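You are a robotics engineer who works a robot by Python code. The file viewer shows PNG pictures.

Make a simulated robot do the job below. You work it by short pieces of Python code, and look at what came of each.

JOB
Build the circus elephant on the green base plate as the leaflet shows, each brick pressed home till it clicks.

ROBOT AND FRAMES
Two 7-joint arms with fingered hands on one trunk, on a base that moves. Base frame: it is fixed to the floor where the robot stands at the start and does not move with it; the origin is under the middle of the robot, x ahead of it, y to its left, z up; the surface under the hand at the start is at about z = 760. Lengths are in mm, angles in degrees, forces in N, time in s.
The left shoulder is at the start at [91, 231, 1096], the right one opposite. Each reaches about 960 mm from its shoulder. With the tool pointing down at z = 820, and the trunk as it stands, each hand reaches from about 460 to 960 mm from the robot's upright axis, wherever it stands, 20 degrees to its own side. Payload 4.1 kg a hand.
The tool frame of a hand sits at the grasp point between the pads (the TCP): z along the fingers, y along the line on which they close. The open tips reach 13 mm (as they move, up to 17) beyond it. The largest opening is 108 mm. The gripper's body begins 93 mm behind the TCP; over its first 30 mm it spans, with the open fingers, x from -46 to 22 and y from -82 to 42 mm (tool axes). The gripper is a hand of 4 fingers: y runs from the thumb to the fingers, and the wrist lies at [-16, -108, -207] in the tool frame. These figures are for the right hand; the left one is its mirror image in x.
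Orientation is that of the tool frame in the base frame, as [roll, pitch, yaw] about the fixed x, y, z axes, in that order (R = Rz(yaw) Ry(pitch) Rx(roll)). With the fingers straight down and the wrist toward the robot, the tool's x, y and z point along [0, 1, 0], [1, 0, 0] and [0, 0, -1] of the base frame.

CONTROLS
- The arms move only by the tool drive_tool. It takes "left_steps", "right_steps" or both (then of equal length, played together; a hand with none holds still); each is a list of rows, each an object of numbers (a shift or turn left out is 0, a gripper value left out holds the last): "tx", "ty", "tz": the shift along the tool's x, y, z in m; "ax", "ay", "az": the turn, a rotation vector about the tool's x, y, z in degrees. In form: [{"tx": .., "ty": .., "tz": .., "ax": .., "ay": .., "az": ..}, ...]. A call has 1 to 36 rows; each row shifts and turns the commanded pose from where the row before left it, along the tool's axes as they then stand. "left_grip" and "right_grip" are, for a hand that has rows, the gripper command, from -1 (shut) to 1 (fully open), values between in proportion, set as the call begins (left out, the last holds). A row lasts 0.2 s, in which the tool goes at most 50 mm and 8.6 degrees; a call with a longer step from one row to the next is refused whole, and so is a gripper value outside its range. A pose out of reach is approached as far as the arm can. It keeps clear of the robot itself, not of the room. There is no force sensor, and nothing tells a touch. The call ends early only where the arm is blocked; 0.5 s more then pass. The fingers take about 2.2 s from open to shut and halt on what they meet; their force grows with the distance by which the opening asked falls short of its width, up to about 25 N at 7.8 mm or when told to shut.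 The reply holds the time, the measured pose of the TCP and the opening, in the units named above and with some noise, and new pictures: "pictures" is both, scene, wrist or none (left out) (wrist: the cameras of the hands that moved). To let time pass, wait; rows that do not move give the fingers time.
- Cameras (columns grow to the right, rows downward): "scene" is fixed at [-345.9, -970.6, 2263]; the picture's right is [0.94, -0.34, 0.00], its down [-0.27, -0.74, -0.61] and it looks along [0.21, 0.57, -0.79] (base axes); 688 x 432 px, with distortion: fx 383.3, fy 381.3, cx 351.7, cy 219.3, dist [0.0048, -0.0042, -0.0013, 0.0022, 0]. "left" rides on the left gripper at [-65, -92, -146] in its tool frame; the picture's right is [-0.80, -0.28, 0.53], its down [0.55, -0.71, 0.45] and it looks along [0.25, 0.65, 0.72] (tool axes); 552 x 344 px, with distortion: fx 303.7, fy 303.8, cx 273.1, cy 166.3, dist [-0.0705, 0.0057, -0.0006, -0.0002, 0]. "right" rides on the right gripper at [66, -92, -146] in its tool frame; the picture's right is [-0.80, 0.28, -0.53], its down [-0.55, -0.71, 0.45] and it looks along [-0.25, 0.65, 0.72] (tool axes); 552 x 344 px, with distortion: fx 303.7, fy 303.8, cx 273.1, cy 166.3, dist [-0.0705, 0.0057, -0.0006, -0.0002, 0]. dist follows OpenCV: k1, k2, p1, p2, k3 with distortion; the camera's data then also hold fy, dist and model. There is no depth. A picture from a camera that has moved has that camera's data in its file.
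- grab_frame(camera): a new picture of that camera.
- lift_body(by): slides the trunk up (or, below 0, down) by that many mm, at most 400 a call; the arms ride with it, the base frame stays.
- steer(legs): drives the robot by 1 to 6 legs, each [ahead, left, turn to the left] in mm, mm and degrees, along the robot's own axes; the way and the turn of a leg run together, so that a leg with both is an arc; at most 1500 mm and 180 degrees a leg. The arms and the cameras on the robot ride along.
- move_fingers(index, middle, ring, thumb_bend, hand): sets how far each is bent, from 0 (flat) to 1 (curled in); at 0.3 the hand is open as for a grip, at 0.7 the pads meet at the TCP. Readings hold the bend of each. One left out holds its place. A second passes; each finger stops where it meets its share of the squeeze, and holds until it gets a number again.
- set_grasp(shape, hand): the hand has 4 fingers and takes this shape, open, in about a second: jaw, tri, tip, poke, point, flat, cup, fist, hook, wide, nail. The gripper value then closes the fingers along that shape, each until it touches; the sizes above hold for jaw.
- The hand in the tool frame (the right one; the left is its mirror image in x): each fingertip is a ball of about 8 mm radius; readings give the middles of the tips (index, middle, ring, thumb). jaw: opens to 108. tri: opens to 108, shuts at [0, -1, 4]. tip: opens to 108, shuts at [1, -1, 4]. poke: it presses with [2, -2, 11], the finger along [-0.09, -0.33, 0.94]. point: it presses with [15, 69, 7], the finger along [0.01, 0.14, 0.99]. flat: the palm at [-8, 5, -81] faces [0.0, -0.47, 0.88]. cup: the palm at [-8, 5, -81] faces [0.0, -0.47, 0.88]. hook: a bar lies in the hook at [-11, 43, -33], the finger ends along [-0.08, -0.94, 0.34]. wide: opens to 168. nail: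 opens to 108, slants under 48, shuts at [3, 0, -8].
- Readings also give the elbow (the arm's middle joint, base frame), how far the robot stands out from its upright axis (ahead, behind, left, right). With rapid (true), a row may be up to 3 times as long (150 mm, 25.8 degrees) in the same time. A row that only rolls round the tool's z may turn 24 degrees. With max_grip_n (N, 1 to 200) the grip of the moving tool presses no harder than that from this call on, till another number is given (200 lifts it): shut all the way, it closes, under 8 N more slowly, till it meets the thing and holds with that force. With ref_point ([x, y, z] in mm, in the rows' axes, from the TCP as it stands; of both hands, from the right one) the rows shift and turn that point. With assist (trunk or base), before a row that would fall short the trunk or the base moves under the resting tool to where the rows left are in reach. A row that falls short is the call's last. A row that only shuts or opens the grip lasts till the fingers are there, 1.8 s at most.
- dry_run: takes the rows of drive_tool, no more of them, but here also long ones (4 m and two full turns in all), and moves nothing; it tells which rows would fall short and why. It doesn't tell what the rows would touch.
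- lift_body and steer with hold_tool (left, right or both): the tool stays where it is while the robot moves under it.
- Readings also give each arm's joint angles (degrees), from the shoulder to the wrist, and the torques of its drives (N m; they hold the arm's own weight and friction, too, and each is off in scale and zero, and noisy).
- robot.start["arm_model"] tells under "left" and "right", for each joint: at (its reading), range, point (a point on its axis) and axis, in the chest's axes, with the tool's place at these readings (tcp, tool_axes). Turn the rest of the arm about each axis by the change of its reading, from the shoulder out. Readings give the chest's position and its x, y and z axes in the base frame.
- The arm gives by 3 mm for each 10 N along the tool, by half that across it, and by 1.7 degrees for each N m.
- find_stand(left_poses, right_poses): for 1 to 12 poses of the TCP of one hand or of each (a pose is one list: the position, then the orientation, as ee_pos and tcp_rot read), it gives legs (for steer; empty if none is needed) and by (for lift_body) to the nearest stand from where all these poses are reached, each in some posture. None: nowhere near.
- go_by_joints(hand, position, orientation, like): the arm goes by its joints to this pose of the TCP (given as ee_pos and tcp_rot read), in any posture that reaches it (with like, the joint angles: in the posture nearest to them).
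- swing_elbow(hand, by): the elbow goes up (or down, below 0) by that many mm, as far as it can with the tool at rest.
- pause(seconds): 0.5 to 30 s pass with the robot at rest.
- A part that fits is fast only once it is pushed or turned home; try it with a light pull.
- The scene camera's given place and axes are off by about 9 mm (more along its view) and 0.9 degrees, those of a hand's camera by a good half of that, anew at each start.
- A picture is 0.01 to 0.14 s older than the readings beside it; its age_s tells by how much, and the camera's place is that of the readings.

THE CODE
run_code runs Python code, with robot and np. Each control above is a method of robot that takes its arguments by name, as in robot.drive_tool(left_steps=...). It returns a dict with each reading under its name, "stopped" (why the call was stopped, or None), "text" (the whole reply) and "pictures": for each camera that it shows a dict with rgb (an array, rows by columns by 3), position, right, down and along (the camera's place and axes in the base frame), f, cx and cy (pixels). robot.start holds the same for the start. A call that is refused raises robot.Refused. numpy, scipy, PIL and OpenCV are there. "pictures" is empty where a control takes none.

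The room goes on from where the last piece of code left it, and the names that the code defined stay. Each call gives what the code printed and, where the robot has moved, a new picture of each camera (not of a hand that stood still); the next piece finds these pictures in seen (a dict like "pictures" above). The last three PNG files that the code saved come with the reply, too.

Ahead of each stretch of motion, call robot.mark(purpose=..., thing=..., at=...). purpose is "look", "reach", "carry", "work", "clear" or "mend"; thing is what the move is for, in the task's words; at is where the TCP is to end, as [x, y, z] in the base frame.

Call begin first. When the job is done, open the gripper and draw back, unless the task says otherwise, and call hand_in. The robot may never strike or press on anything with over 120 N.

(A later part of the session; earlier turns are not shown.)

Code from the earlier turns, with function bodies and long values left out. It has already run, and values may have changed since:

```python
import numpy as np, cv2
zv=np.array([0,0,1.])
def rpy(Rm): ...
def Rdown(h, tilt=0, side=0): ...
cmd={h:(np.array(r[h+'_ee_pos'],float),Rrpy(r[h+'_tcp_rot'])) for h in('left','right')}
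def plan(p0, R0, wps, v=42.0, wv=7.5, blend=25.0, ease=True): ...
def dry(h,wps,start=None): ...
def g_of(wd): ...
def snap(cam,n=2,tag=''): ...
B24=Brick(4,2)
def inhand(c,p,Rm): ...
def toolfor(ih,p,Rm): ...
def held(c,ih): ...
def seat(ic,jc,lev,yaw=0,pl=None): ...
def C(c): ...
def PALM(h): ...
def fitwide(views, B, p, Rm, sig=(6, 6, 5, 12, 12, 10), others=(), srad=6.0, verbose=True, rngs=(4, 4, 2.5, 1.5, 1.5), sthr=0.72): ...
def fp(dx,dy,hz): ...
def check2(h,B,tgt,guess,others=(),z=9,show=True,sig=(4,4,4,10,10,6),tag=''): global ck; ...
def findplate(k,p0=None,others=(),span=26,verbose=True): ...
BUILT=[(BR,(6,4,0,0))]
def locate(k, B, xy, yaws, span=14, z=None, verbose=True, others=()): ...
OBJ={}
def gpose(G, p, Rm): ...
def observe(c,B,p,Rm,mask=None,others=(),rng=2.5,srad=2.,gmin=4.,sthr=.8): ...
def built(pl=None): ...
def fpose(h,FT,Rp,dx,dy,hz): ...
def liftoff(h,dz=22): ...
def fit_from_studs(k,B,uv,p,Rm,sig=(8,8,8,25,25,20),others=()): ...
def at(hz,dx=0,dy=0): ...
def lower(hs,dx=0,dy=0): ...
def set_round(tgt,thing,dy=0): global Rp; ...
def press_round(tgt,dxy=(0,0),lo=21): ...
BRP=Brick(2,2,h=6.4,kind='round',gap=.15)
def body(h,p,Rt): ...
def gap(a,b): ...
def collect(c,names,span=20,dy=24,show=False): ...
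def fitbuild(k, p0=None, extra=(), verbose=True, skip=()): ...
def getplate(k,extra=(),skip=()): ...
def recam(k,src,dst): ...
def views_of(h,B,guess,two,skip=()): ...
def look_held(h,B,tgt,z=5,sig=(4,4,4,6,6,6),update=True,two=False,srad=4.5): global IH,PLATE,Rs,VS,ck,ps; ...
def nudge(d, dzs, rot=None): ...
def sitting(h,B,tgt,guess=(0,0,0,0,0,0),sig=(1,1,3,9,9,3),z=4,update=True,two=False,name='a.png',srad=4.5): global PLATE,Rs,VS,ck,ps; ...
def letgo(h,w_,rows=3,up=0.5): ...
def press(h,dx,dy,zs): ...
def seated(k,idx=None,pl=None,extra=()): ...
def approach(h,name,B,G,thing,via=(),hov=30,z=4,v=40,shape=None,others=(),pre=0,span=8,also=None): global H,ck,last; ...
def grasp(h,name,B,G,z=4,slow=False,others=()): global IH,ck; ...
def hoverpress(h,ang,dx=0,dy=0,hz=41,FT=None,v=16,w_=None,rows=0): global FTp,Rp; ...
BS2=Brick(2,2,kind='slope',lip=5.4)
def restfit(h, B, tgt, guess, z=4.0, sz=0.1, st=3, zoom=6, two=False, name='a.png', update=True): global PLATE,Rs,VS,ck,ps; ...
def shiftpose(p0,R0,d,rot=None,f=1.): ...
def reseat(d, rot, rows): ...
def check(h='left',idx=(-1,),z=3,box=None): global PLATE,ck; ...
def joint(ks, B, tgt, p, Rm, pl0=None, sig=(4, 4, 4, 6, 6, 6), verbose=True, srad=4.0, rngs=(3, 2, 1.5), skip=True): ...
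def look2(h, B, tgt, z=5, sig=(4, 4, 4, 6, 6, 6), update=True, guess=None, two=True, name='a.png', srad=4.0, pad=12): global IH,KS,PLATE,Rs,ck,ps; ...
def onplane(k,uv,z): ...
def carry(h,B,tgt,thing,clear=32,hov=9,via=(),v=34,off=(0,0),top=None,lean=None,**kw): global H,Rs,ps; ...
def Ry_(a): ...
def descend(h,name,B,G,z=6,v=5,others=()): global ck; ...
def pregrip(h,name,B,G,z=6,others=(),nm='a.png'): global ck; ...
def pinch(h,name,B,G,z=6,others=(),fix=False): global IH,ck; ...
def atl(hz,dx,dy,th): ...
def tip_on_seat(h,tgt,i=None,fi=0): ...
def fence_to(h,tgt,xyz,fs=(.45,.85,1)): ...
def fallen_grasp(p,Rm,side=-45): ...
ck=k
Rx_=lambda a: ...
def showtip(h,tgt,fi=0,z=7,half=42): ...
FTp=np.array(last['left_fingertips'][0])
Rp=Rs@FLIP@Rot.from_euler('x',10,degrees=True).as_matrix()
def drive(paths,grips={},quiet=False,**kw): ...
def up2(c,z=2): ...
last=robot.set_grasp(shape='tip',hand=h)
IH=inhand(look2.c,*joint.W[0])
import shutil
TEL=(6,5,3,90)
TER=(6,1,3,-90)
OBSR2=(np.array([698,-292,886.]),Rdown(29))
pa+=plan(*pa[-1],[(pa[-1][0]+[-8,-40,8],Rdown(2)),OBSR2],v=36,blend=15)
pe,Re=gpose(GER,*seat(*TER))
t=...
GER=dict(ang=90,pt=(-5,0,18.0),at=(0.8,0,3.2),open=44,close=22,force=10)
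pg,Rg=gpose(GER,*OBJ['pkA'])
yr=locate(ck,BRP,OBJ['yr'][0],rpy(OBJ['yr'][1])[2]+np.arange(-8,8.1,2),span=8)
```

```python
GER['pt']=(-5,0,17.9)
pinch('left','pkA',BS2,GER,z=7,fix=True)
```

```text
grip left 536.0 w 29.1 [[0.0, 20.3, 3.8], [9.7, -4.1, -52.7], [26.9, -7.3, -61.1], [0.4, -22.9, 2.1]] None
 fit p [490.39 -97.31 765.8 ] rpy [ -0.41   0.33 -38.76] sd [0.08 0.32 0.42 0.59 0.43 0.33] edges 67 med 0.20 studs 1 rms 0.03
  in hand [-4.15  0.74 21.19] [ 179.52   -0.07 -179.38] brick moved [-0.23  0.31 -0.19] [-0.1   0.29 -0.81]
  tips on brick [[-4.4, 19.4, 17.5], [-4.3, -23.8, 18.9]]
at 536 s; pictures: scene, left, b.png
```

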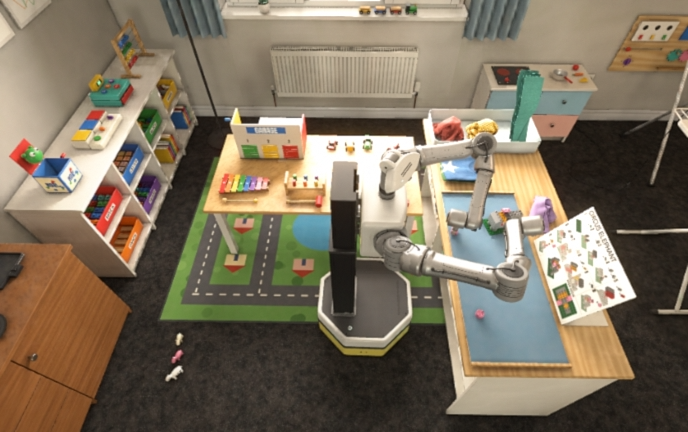

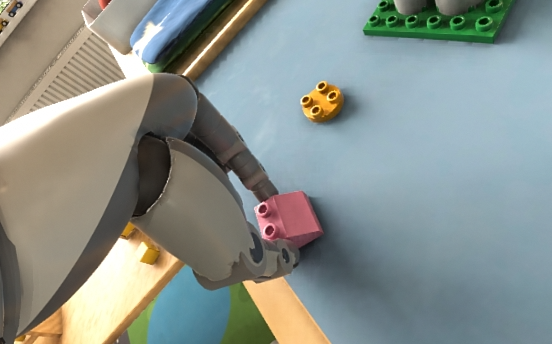

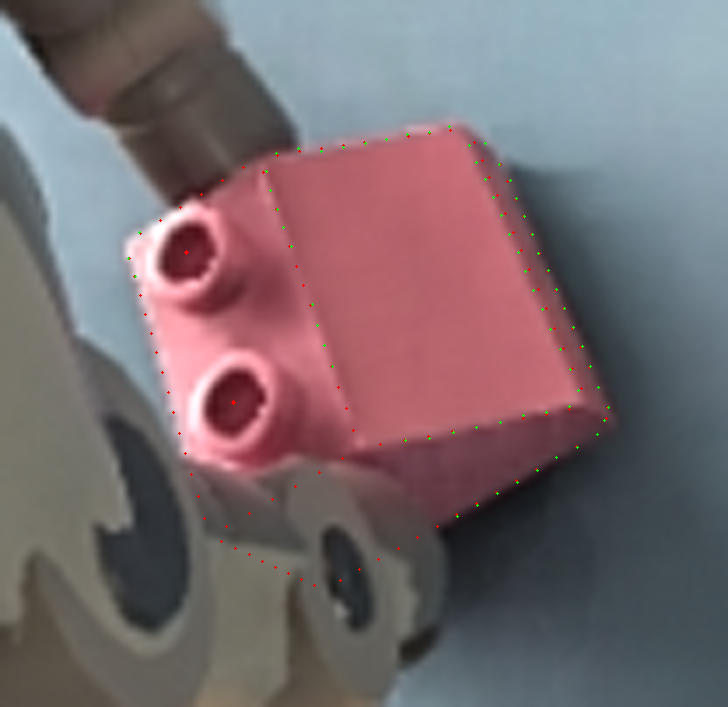

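```python
H='left';ps,Rs=seat(*TER)
robot.mark(purpose='carry',thing='pink 2x2 slope (right ear)',at=toolfor(IH,ps,Rs)[0].tolist())
p0,R0=cmd['left'];drive({'left':[(p0+zv*z,R0) for z in(5,14)]})
c=snap('left',2,tag='lift');k=C(c);p,Rm=fitwide([(k,None)],BS2,*held(c,IH),sig=(3,3,3,4,4,4),srad=4);ih=inhand(c,p,Rm);print(ih[0],rpy(ih[1]),IH[0])
if np.linalg.norm(ih[0]-IH[0])<1.5:
    d=carry('left',BS2,TER,'pink 2x2 slope (right ear)',clear=22,hov=9.5,top=20,off=(2.5,-3),via=[(np.array([520,-88,855.]),Rdown(40)),(np.array([605,-92,884.]),Rdown(6)),(np.array([700,-130,890.]),Rdown(-7))],z=6,pad=18)
print(last['left_elbow'])
```

```text
left t=537.0 pos [485.7 -96.3 800.9] rot [-179.9, -0.1, 141.9] err [ 0.7 -3.  -3. ] aerr [-0.41, -0.34, 0.17] w 28.4 q [100.3, 32.5, -102.1, 120.2, -92.1, 96.7, -2.0] stopped None
 fit p [490.63 -96.57 779.12] rpy [ -0.34   0.04 -39.63] sd [0.1  0.44 0.54 0.6  0.49 0.37] edges 72 med 0.14 studs 1 rms 0.01
[-4.83  0.79 20.8 ] [ 179.54    0.26 -178.44] [-4.15  0.74 21.19]
left t=540.6 pos [ 739.6 -166.   862.6] rot [-180.0, 0.3, 83.5] err [-0.11 -1.69 -1.65] aerr [-0.3, -0.2, 0.16] w 27.6 q [101.7, 51.6, -100.2, 96.1, -111.6, 63.8, -91.0] stopped None
 plate[left] [ 744.05 -136.13  766.34] [ 0.03  0.04 -7.69] studs 23 rms 0.09
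 plate[right] [ 742.62 -136.03  767.53] [-0.1   0.36 -6.96] studs 30 rms 0.24
  joint: sd [0.24 0.16 0.32 0.53 0.47 0.35] studs [1, 2] edges [71, 68] rms 0.20
  off seat [ 0.9   1.12 11.52] turn [ 0.13 -1.55 -0.57]
  in hand [-5.14  0.82 21.05] [-179.94    1.48 -178.16]
  tips on seat [[-3.6, 19.7, 29.0], [-5.7, -22.4, 28.9]] w 27.6 give [-0.87  2.75  1.47]
[597.9, 174.4, 1207.3]
at 541 s; pictures: scene, left, a.png
```

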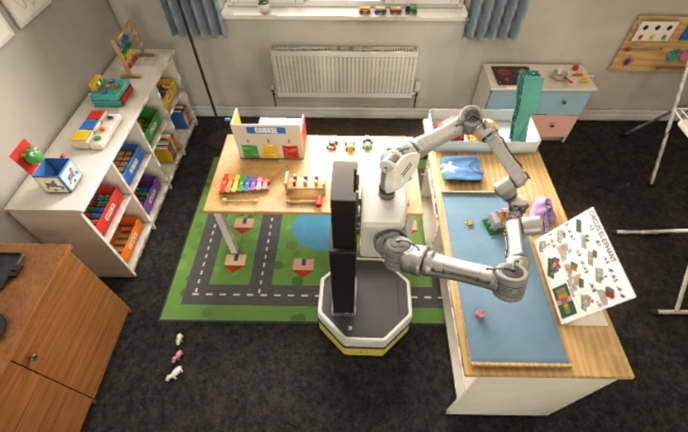

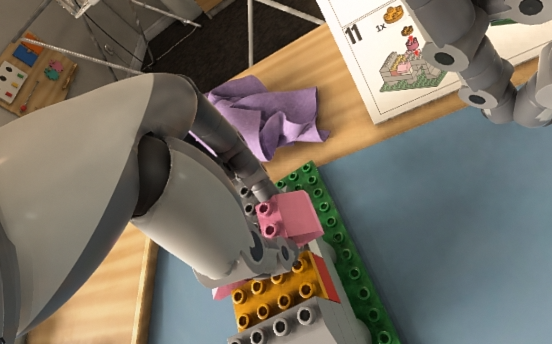

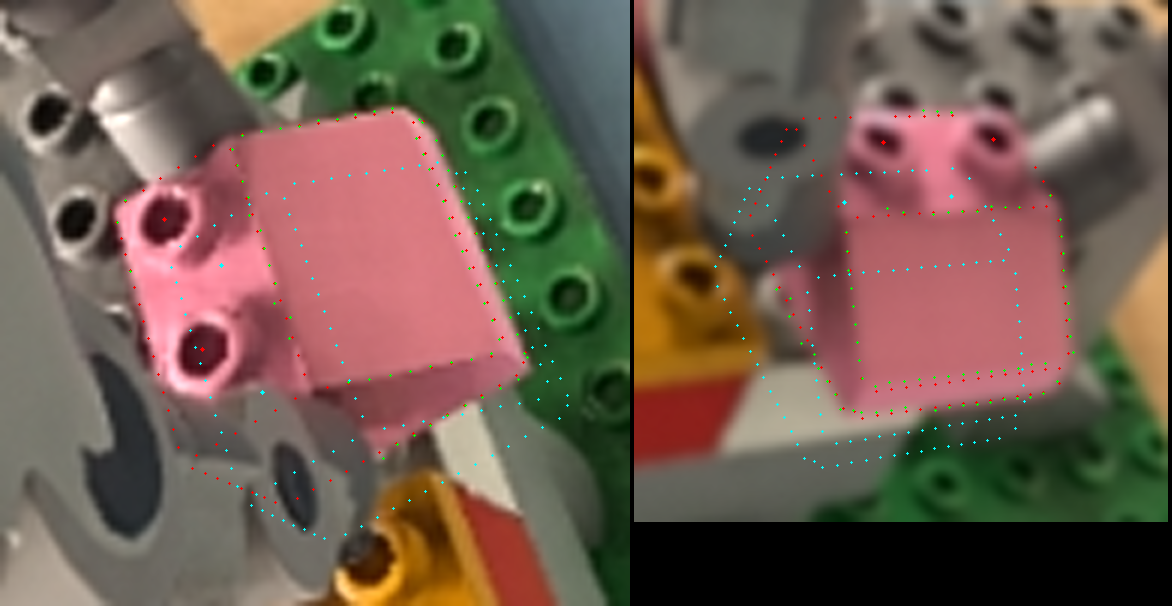

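```python
reseat((0.8,0.8),(0,-1.2,-0.5),[(.6,-2),(1,-4.3),(1,-5.8)])
d=look2('left',BS2,TER,z=7,pad=14)
```

```text
left t=541.8 pos [ 740.6 -166.2  858.1] rot [179.9, -0.7, 84.0] err [ 1.68 -2.35 -0.45] aerr [-0.51, -0.25, 0.15] w 27.6 q [101.6, 50.7, -100.5, 95.8, -112.0, 64.6, -90.3] stopped None
 plate[left] [ 744.64 -136.    767.11] [-0.01  0.09 -7.57] studs 24 rms 0.13
 plate[right] [ 742.71 -136.09  767.61] [-0.12  0.36 -6.96] studs 31 rms 0.24
  joint: sd [0.29 0.19 0.39 0.55 0.56 0.37] studs [1, 1] edges [71, 61] rms 0.30
  off seat [1.36 1.29 6.02] turn [ 0.9  -0.99 -0.2 ]
  in hand [-5.16  1.18 21.33] [-179.28    1.82 -178.05]
  tips on seat [[-3.0, 19.4, 23.9], [-4.7, -22.6, 23.8]] w 27.6 give [ 1.16 -1.03  1.37]
at 542 s; pictures: scene, left, a.png
```

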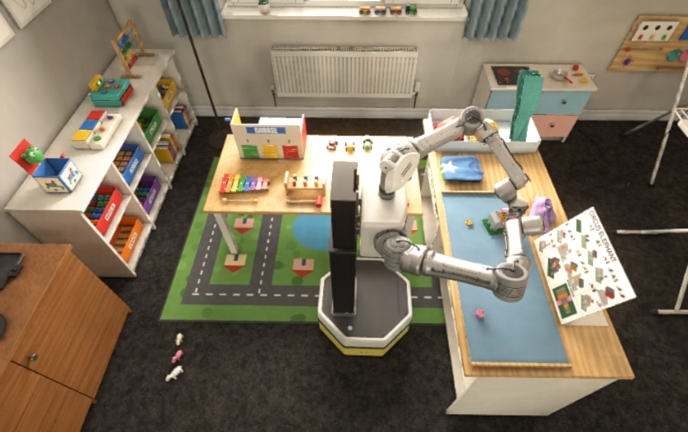

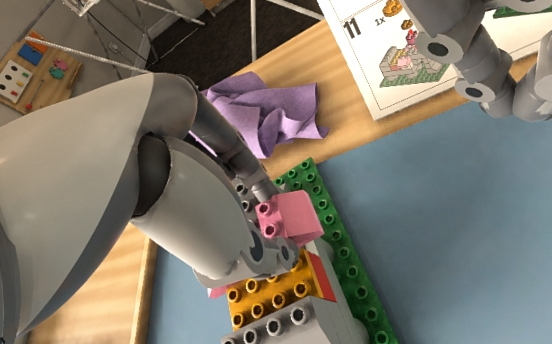

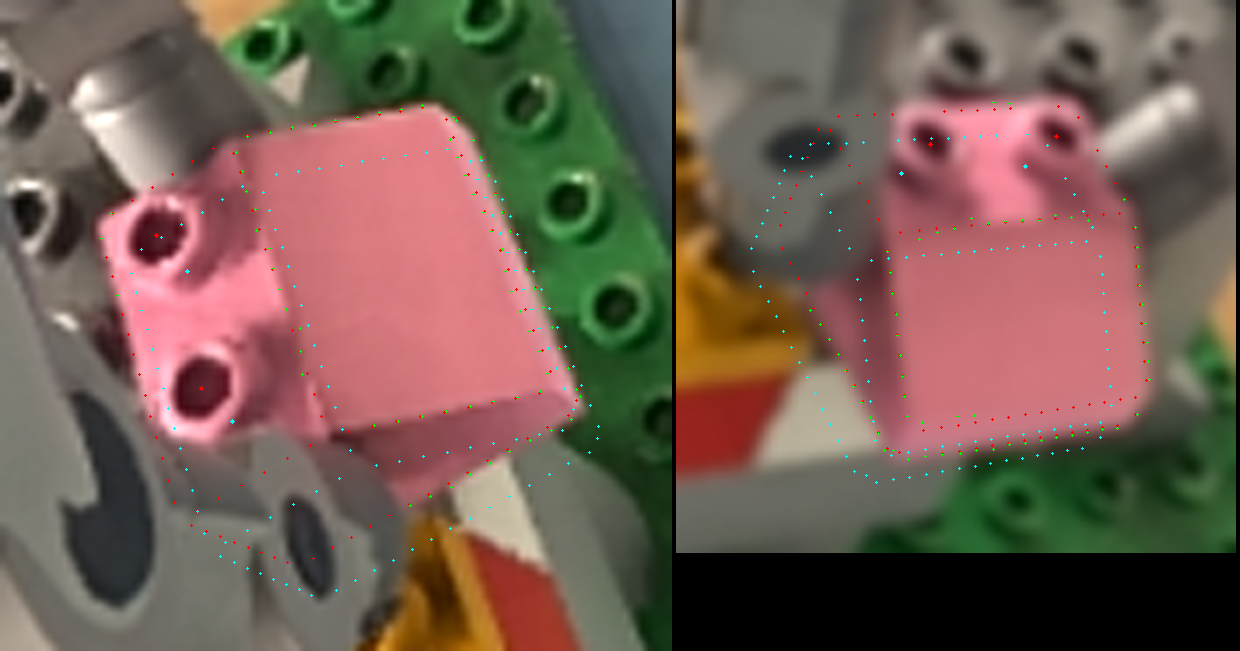

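```python
p0,R0=cmd['left'];pa=[]
for f,z in[(1,0),(1,-0.6),(1,-1.2)]:
    p,Rm=shiftpose(p0,R0,(1.4,1.3),(0.4,-0.6,-0.2),f);pa.append((p+zv*z,Rm))
drive({'left':pa},{'left':g_of(20)},max_grip_n=16)
d=look2('left',BS2,TER,z=7,pad=14)
```

```text
left t=542.9 pos [ 739.2 -164.5  856. ] rot [-179.7, -1.3, 84.0] err [ 1.28 -1.97 -1.41] aerr [-0.52, -0.24, -0.04] w 26.7 q [101.6, 50.5, -100.7, 95.6, -111.5, 64.9, -90.9] stopped None
 plate[left] [ 744.81 -135.97  765.95] [-0.08  0.12 -7.45] studs 24 rms 0.12
 plate[right] [ 742.69 -135.8   767.45] [-0.09  0.42 -6.74] studs 30 rms 0.26
  joint: sd [0.3  0.2  0.4  0.59 0.58 0.39] studs [1, 1] edges [64, 62] rms 0.11
  off seat [ 0.16 -0.19  5.62] turn [-0.41 -1.39  0.78]
  in hand [-5.39  1.26 20.47] [ 179.8     2.85 -179.23]
  tips on seat [[-6.0, 18.1, 22.7], [-4.6, -22.9, 23.2]] w 26.7 give [ 0.06  0.16 -1.16]
at 543 s; pictures: scene, a.png
```

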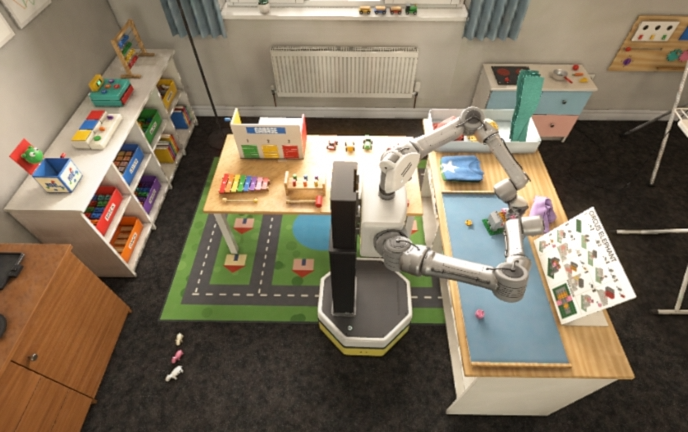

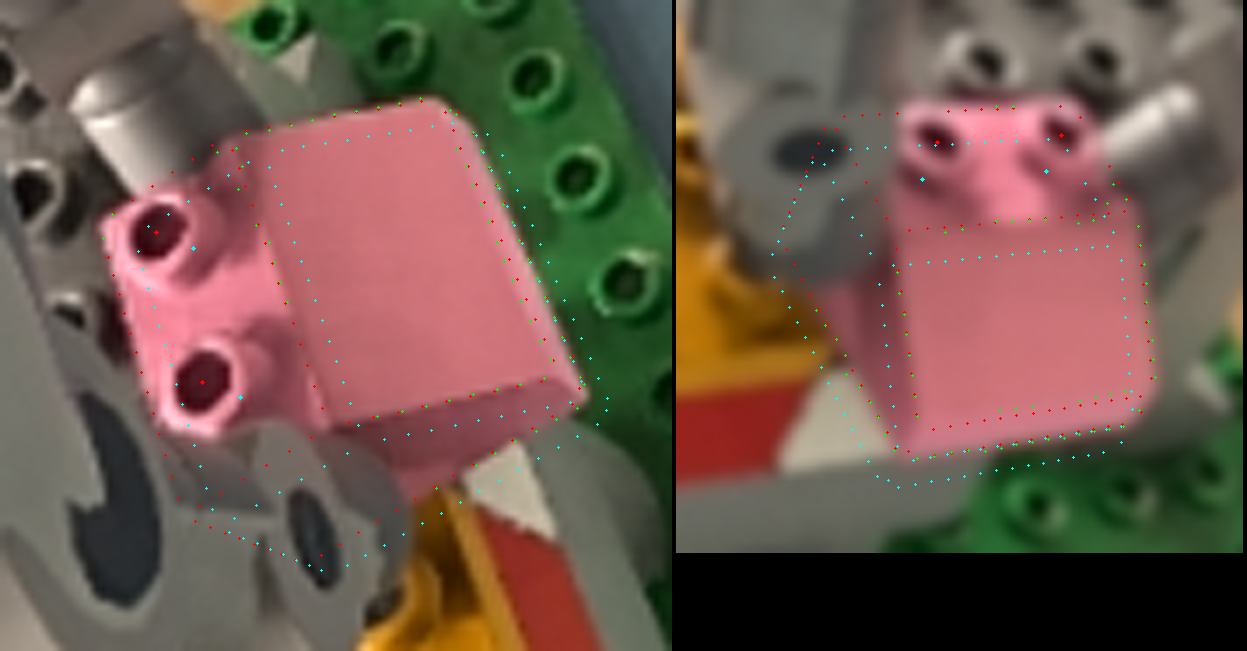

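```python
reseat((0.1,-0.1),(0,-0.8,0.3),[(1,-1.2),(1,-2.4),(1,-3.2)])
d=look2('left',BS2,TER,z=7,pad=14,update=False)
```

```text
left t=544.0 pos [ 738.3 -163.6  855.7] rot [-179.7, -2.2, 84.0] err [ 0.28 -0.87  1.43] aerr [-0.42, -0.23, 0.26] w 27.3 q [101.7, 49.9, -100.8, 95.2, -111.4, 65.5, -91.2] stopped None
 plate[left] [ 744.69 -136.62  766.47] [ 0.02  0.14 -7.59] studs 23 rms 0.13
 plate[right] [ 742.74 -135.89  767.47] [-0.14  0.41 -6.8 ] studs 29 rms 0.25
  joint: sd [0.33 0.23 0.44 0.6  0.58 0.4 ] studs [1, 1] edges [60, 53] rms 0.13
  off seat [ 0.12 -0.15  5.27] turn [-1.52 -0.85  1.09]
  in hand [-5.46  1.43 19.97] [ 178.64    3.12 -179.52]
  tips on seat [[-5.2, 18.6, 21.5], [-4.4, -22.3, 23.1]] w 27.3 give [-0.45 -0.74  2.82]
at 544 s; pictures: scene, a.png
```

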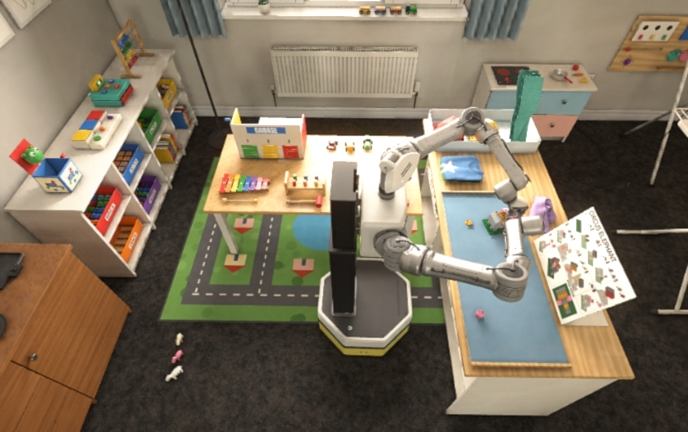

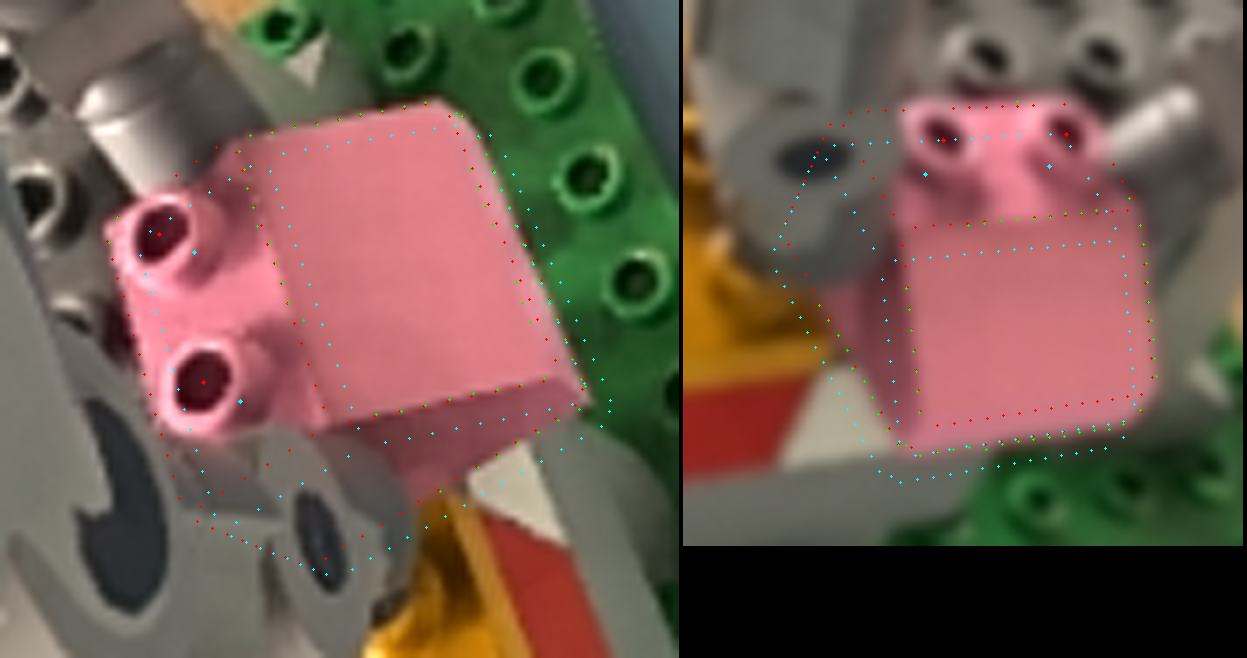

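```python
reseat((0.0,-0.7),(0,0,0.8),[(0,2),(.6,3.2),(1,3.2),(1,2),(1,0.8),(1,0)])
d=look2('left',BS2,TER,z=7,pad=14,update=False)
```

```text
left t=545.6 pos [ 738.5 -162.9  853.9] rot [-179.4, -2.4, 82.9] err [-0.28 -0.09 -0.37] aerr [-0.18, 0.05, -0.03] w 27.1 q [101.5, 50.2, -100.8, 95.1, -111.3, 64.8, -92.6] stopped None
 plate[left] [ 744.42 -136.49  766.51] [-0.04 -0.01 -7.38] studs 24 rms 0.11
 plate[right] [ 742.68 -135.8   767.53] [-0.12  0.4  -6.76] studs 30 rms 0.22
  joint: sd [0.31 0.2  0.42 0.61 0.59 0.39] studs [1, 1] edges [66, 56] rms 0.26
  off seat [-0.08  0.63  2.86] turn [-0.74 -1.36 -2.25]
  in hand [-5.91  1.71 20.97] [ 179.81    3.84 -177.31]
  tips on seat [[-3.6, 19.2, 20.4], [-5.6, -22.6, 21.6]] w 27.1 give [-0.85  0.04  1.54]
at 546 s; pictures: scene, a.png
```

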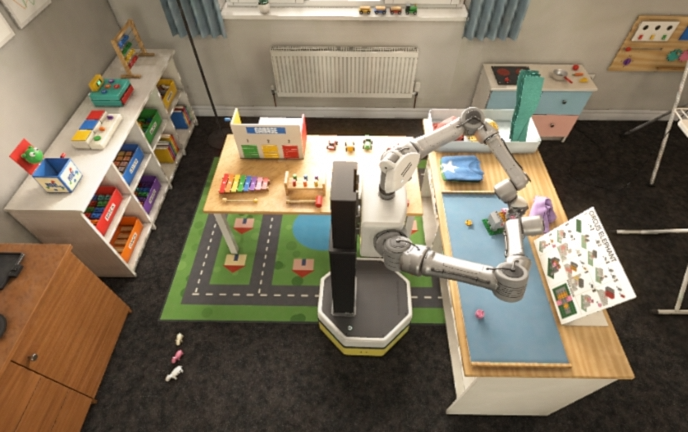

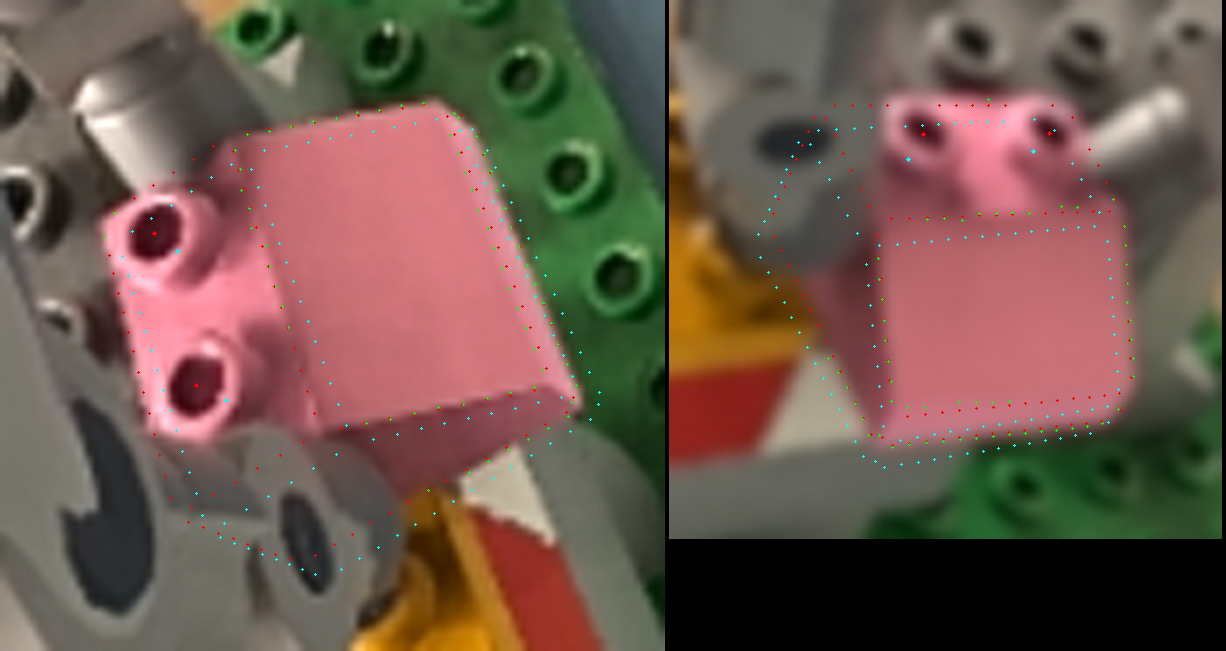

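```python
reseat((0.0,0.5),(0,-0.5,-1.4),[(.6,0.3),(1,0),(1,-1)])
d=look2('left',BS2,TER,z=7,pad=14,update=False)
```

```text
left t=546.8 pos [ 740.  -164.6  853.8] rot [-179.4, -2.9, 84.2] err [ 1.86 -1.65  0.49] aerr [-0.19, 0.05, -0.13] w 27.4 q [101.7, 49.5, -100.9, 94.6, -111.1, 66.1, -91.6] stopped None
 plate[left] [ 744.75 -136.78  767.62] [-0.    0.03 -7.47] studs 23 rms 0.12
 plate[right] [ 742.64 -135.92  767.46] [-0.19  0.42 -6.78] studs 27 rms 0.25
  joint: sd [0.33 0.23 0.45 0.6  0.6  0.4 ] studs [1, 1] edges [65, 54] rms 0.21
  off seat [0.26 0.65 2.72] turn [-0.53  0.61 -0.49]
  in hand [-5.64  2.08 20.85] [-179.99    2.45 -177.78]
  tips on seat [[-4.2, 18.8, 20.0], [-4.3, -23.0, 21.4]] w 27.4 give [-0.41 -0.95  3.36]
at 547 s; pictures: scene, a.png
```

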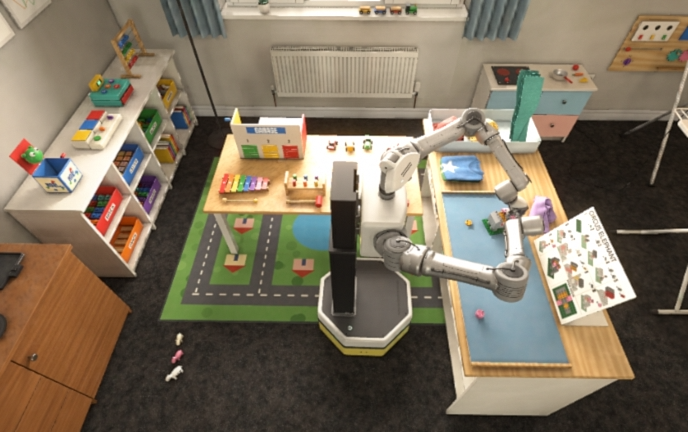

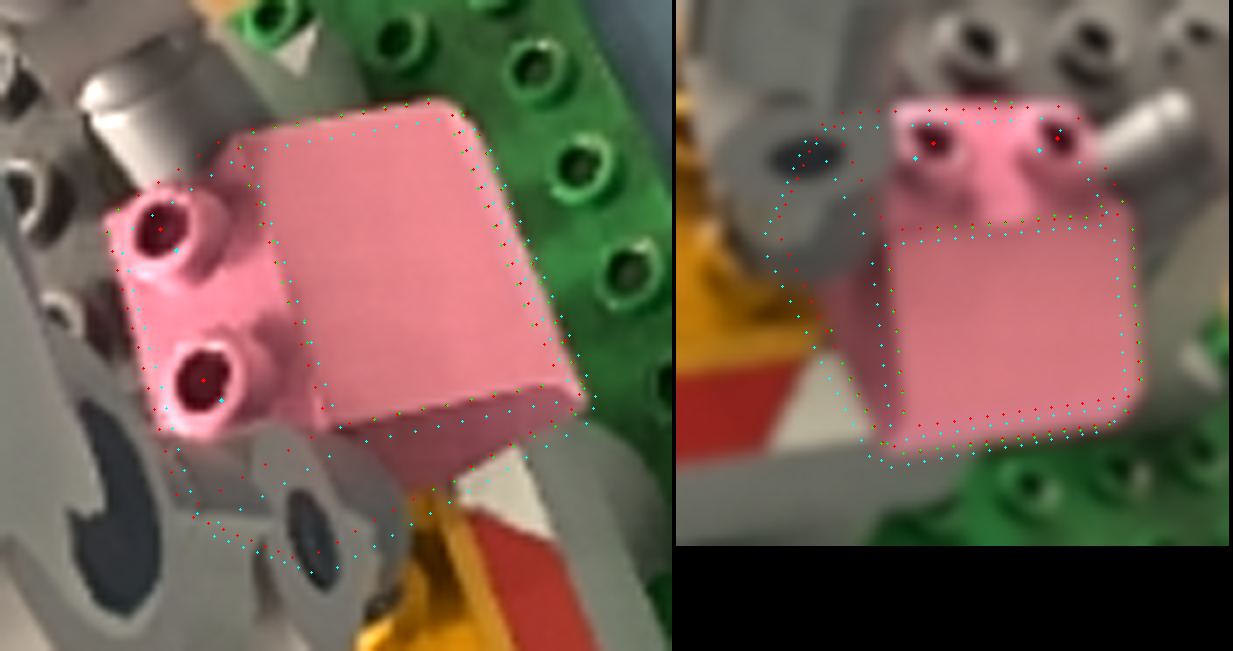

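```python
robot.mark(purpose='work',thing='pink 2x2 slope (right ear): press home',at=toolfor(IH,ps,Rs)[0].tolist())
reseat((0.1,0.4),None,[(1,-1.5),(1,-3.2),(1,-5),(1,-6.5),(1,-6.5)])
d=look2('left',BS2,TER,z=7,pad=14,update=False,guess=(0,0.3,1.2,0,0,0))
ih=inhand(look2.c,*joint.W[0]);print(ih[0],rpy(ih[1]),last['left_fingertips'])
```

```text
left t=548.2 pos [ 739.4 -164.7  852.6] rot [-179.3, -2.8, 84.2] err [ 1.65 -1.9   5.79] aerr [-0.28, 0.16, -0.12] w 28.3 q [101.5, 49.4, -100.8, 94.3, -110.9, 66.0, -91.9] stopped None
 plate[left] [ 743.2  -136.53  766.39] [-0.08 -0.01 -7.44] studs 23 rms 0.14
 plate[right] [ 744.26 -134.14  765.52] [-0.12  0.48 -6.78] studs 28 rms 0.26
  joint: sd [0.32 0.22 0.43 0.57 0.58 0.39] studs [1, 1] edges [66, 53] rms 0.20
  off seat [0.39 0.3  2.85] turn [-0.83  0.58 -0.25]
  tips on seat [[-4.3, 18.5, 19.3], [-5.2, -22.6, 21.0]] w 28.3 give [-1.88 -0.61  8.08]
[-5.78  2.06 20.14] [ 179.83    2.37 -178.06] [[-0.8, 20.2, 3.7], [9.0, -2.9, -63.3], [27.0, -4.9, -71.0], [1.4, -20.8, 2.6]]
at 548 s; pictures: scene, a.png
```

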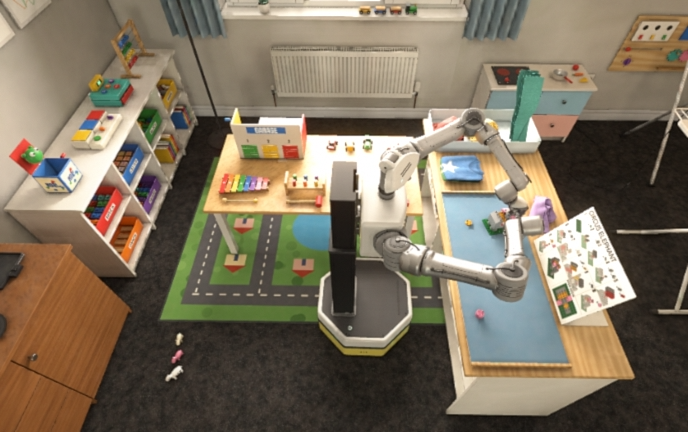

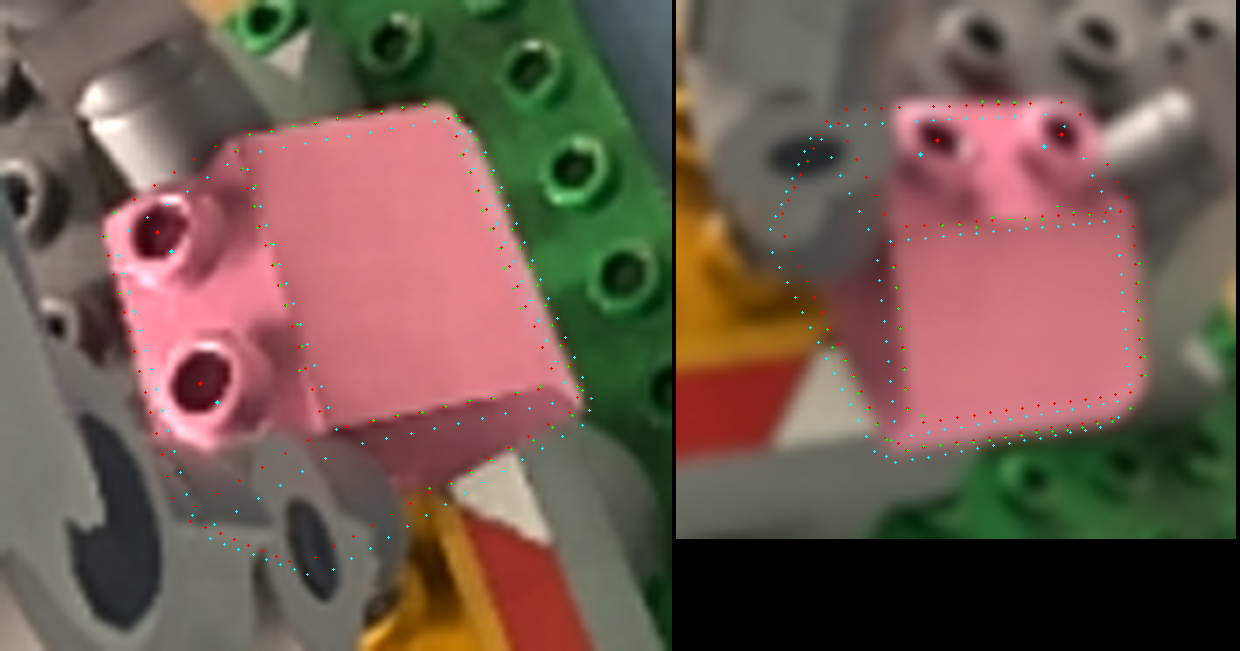

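```python
reseat((0,0),None,[(1,2.5),(1,5),(1,7)])
reseat((0.9,0),(0,0.4,0),[(0.3,1.2),(1,1.4),(1,0.3),(1,-0.8)])
d=look2('left',BS2,TER,z=7,pad=14,update=False,guess=(0,0.3,2.8,0,0,0))
ih=inhand(look2.c,*joint.W[0]);print(ih[0],rpy(ih[1]),last['left_fingertips'])
```

```text
left t=549.4 pos [ 739.4 -164.7  853.1] rot [-179.6, -2.7, 84.6] err [ 1.65 -1.9  -0.71] aerr [-0.4, -0.13, 0.26] w 28.1 q [101.7, 49.5, -100.9, 94.9, -111.4, 66.4, -90.9] stopped None
left t=550.6 pos [ 739.4 -164.3  853.1] rot [-179.4, -2.3, 84.5] err [ 1.51 -2.54  0.12] aerr [-0.39, 0.06, 0.17] w 28.3 q [101.5, 49.7, -100.7, 94.9, -111.3, 66.0, -90.9] stopped None
 plate[left] [ 743.76 -135.66  767.04] [-0.02  0.06 -7.5 ] studs 23 rms 0.11
 plate[right] [ 743.8  -134.17  765.69] [-0.08  0.42 -6.87] studs 30 rms 0.25
  joint: sd [0.31 0.22 0.43 0.57 0.58 0.38] studs [1, 1] edges [69, 53] rms 0.12
  off seat [0.34 0.41 3.13] turn [-0.92 -0.57  0.11]
  tips on seat [[-4.8, 19.0, 19.8], [-5.4, -22.1, 21.3]] w 28.3 give [-0.89 -0.56  2.97]
[-5.95  1.59 20.33] [ 179.55    2.99 -177.89] [[-0.8, 20.2, 3.7], [9.0, -2.9, -63.3], [27.0, -4.9, -71.0], [1.4, -20.8, 2.6]]
at 551 s; pictures: scene, a.png
```

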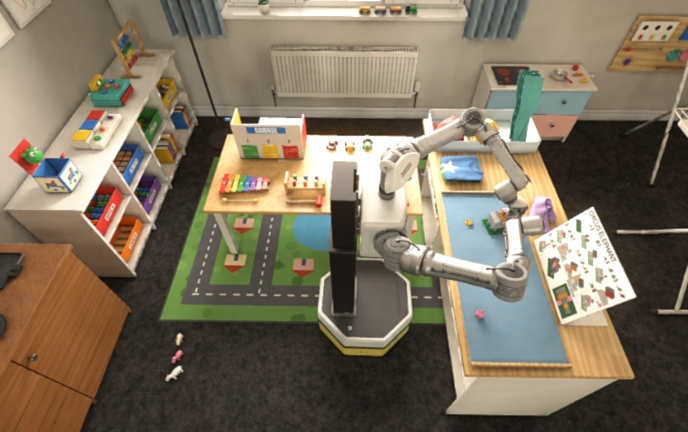

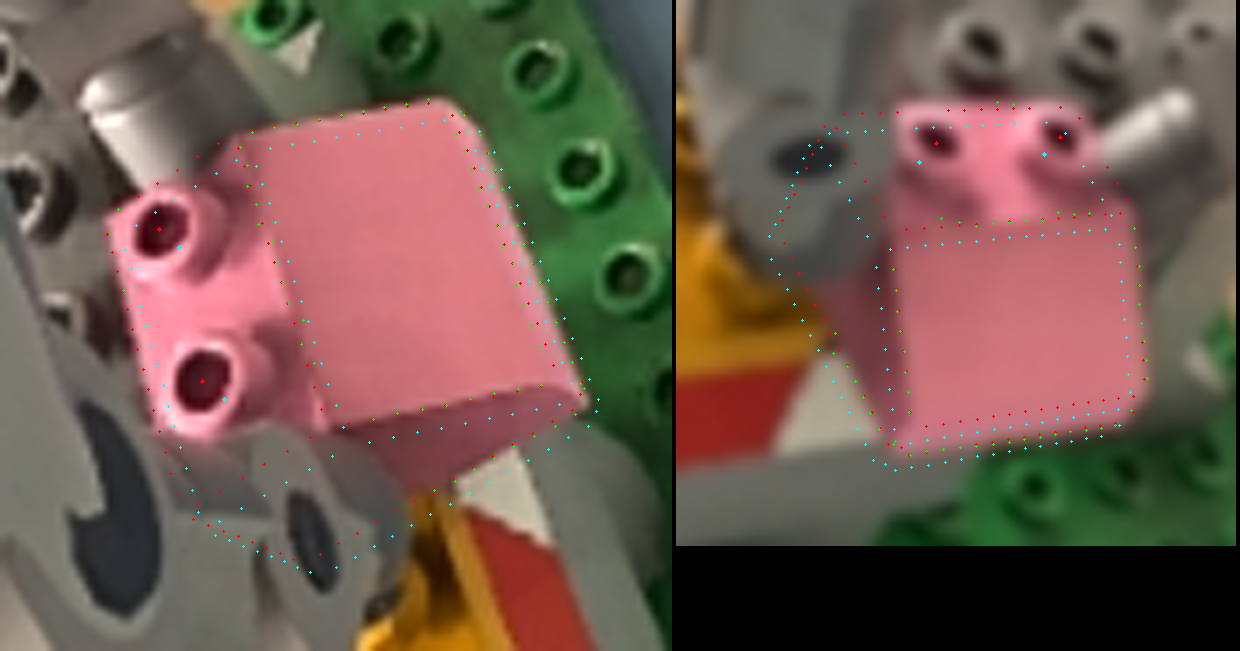

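```python
reseat((0.2,0),None,[(0.5,1.8),(1,3.2),(1,3.9)])
d=look2('left',BS2,TER,z=7,pad=14,update=False,guess=(0,0.3,4,0,0,0))
ih=inhand(look2.c,*joint.W[0]);print(ih[0],rpy(ih[1]),last['left_fingertips'])
for k_,P_ in zip(joint.ks,joint.P):
    sp,sR=seat(*TER,pl=P_);v_=sR.T@(sp+zv*12-k_['pos'] if 'pos' in k_ else sp);print(k_['name'],[x for x in k_.keys()])
```

```text
left t=551.9 pos [ 739.1 -162.   855.5] rot [-179.5, -2.3, 84.6] err [ 1.18 -0.43 -1.38] aerr [-0.4, -0.04, 0.27] w 27.7 q [101.6, 49.9, -100.7, 95.1, -111.3, 66.1, -91.0] stopped None
 plate[left] [ 744.44 -137.19  766.24] [-0.16 -0.03 -7.49] studs 22 rms 0.09
 plate[right] [ 742.58 -135.05  765.68] [-0.12  0.42 -6.82] studs 32 rms 0.27
  joint: sd [0.3  0.21 0.41 0.6  0.57 0.38] studs [1, 1] edges [69, 64] rms 0.19
  off seat [0.19 0.5  3.61] turn [-1.06 -1.97 -0.28]
  tips on seat [[-5.2, 19.1, 20.6], [-6.3, -22.4, 21.4]] w 27.7 give [-0.18 -1.63 -0.94]
[-6.26  1.58 20.56] [ 179.44    4.47 -177.63] [[-0.8, 20.2, 3.7], [9.0, -2.9, -63.3], [27.0, -4.9, -71.0], [1.8, -21.2, 3.3]]
left ['position', 'right', 'down', 'along', 'f', 'cx', 'cy', 'fy', 'dist', 'model', 'age_s', 'rgb', 'sd', 'name', 'rd', 'tag', 'cmd', 'g', 'f3', 'tool']
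right ['position', 'right', 'down', 'along', 'f', 'cx', 'cy', 'fy', 'dist', 'model', 'age_s', 'rgb', 'sd', 'name', 'rd', 'tag', 'cmd', 'g', 'f3', 'tool', 'also']
at 552 s; pictures: scene, a.png
```

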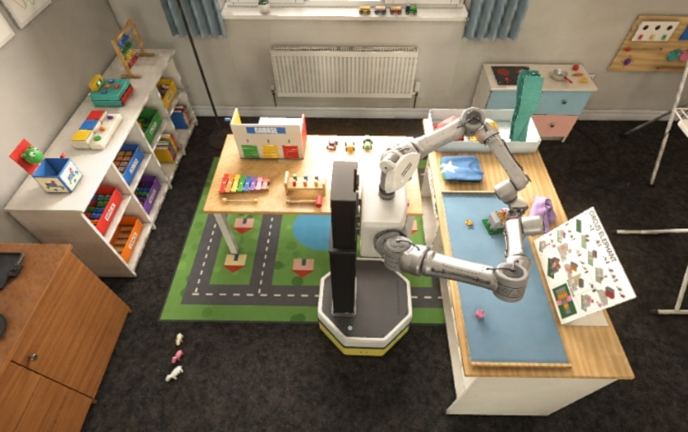

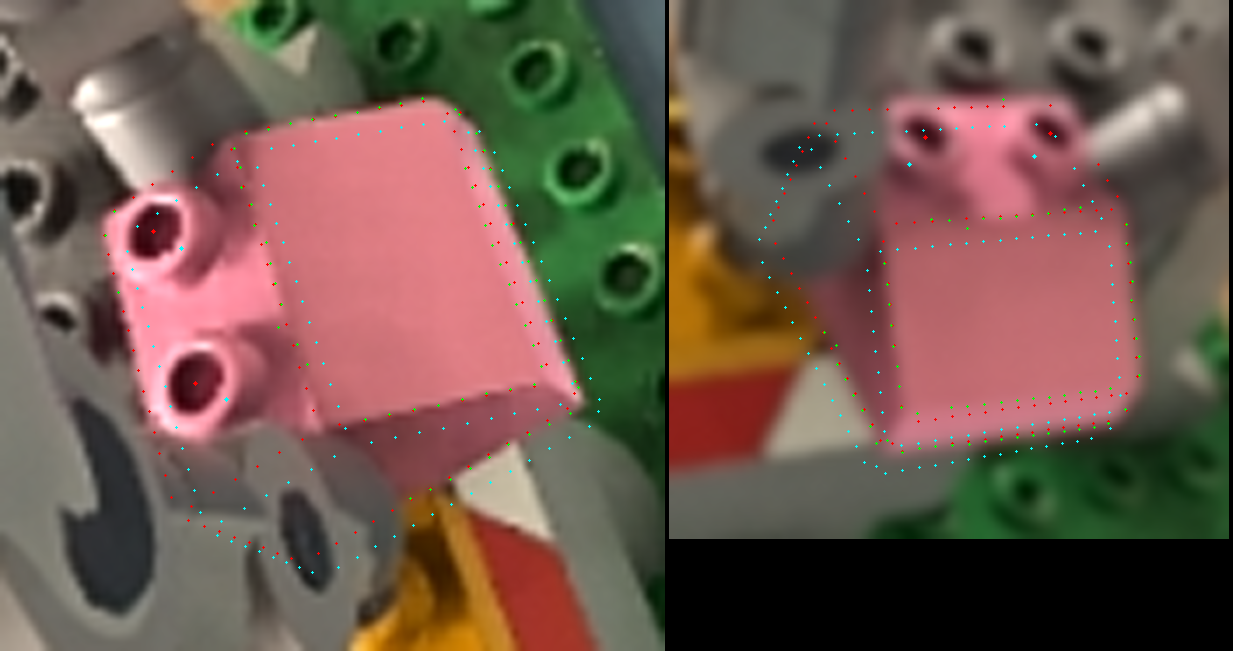

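```python
reseat((0.6,0.1),(-0.5,-1.7,-0.2),[(0.5,0.7),(1,0.9),(1,0.7)])
d=look2('left',BS2,TER,z=7,pad=14,update=False,guess=(0,0.3,4,0,0,0))
ih=inhand(look2.c,*joint.W[0]);print(ih[0],rpy(ih[1]),last['left_fingertips'])
```

```text
left t=553.0 pos [ 738.2 -162.2  855.6] rot [-179.9, -4.1, 84.6] err [ 0.59 -0.64 -2.09] aerr [-0.26, 0.11, 0.05] w 27.7 q [102.3, 49.0, -101.1, 94.9, -111.3, 67.6, -91.2] stopped None
 plate[left] [ 744.93 -136.33  766.95] [-0.14  0.02 -7.22] studs 24 rms 0.12
 plate[right] [ 742.51 -134.7   765.63] [-0.12  0.44 -6.69] studs 31 rms 0.27
  joint: sd [0.3  0.22 0.41 0.62 0.58 0.39] studs [1, 1] edges [65, 63] rms 0.09
  off seat [ 0.17 -0.36  5.82] turn [-0.91 -1.18 -0.01]
  tips on seat [[-5.3, 18.4, 22.4], [-6.4, -23.1, 22.9]] w 27.7 give [ 0.07 -0.75  0.66]
[-6.84  1.29 19.83] [ 179.15    5.5  -178.06] [[-0.8, 20.2, 3.7], [9.0, -2.9, -63.3], [27.0, -4.9, -71.0], [1.8, -21.2, 3.3]]
at 553 s; pictures: scene, a.png
```

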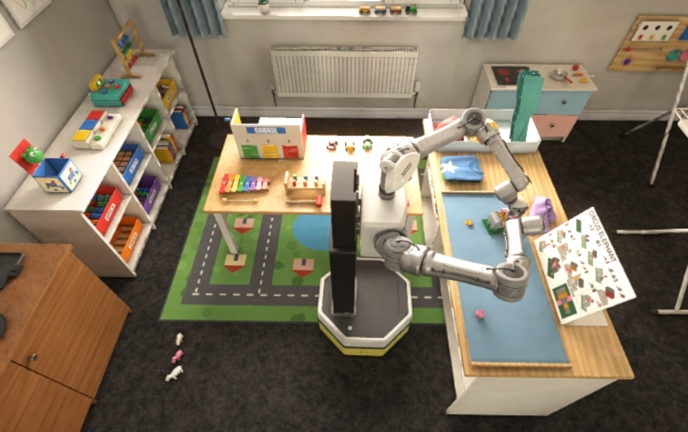

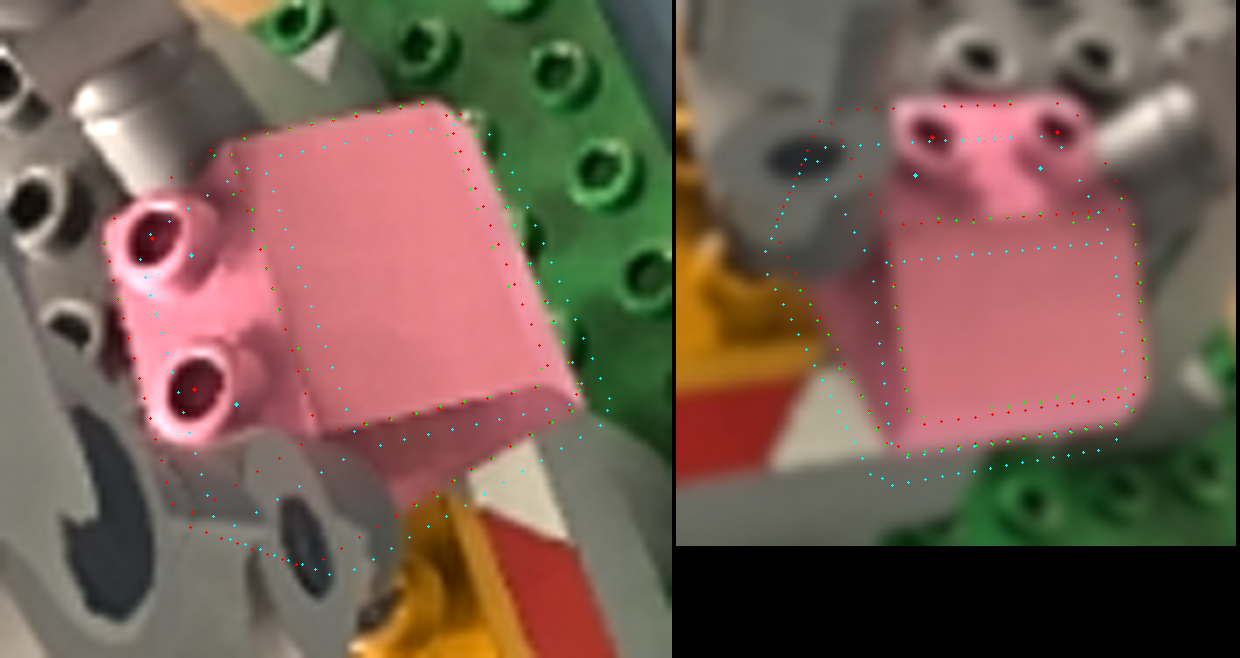

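```python
print(B24.__dict__.keys()); print([ (n_,getattr(B24,n_)) for n_ in B24.__dict__ if np.isscalar(getattr(B24,n_))])
reseat((-0.35,-0.7),None,[(0.7,0),(1,-0.8),(1,-2),(1,-3.2)])
d=look2('left',BS2,TER,z=7,pad=14,update=False,guess=(0,0.3,3,0,0,0))
ih=inhand(look2.c,*joint.W[0]);print(ih[0],rpy(ih[1]),last['left_fingertips'],'tcp above seat',d[0][2]+ih[0][2])
```

```text
dict_keys(['a', 'b', 'h', 'kind', 'sh', 'X', 'Y', 'studs', 'planes', 'P', 'T', 'N', 'D'])
[('a', 4), ('b', 2), ('h', 19.2), ('kind', 'box'), ('sh', 4.0), ('X', 31.75), ('Y', 15.75)]
left t=554.3 pos [ 739.2 -162.3  853.9] rot [-179.8, -4.1, 84.6] err [ 0.94 -0.3  -0.59] aerr [-0.26, 0.2, 0.05] w 25.6 q [102.0, 48.8, -101.1, 94.5, -111.4, 67.4, -91.3] stopped None
 plate[left] [ 743.46 -135.2   766.28] [ 0.05  0.07 -7.24] studs 24 rms 0.12
 plate[right] [ 742.76 -134.33  765.36] [-0.17  0.42 -6.6 ] studs 29 rms 0.25
  joint: sd [0.33 0.24 0.44 0.62 0.57 0.41] studs [1, 1] edges [60, 53] rms 0.17
  off seat [0.61 0.57 3.41] turn [-0.97 -0.64  1.83]
  tips on seat [[-3.5, 19.5, 19.8], [-5.1, -22.4, 20.9]] w 25.6 give [-1.49 -0.91  1.  ]
[-5.94  1.61 20.24] [179.     4.92 179.98] [[-1.2, 20.7, 4.2], [9.0, -2.9, -63.3], [27.0, -4.9, -71.0], [1.8, -21.2, 3.3]] tcp above seat 23.657739406915677
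at 554 s; pictures: scene, a.png
```

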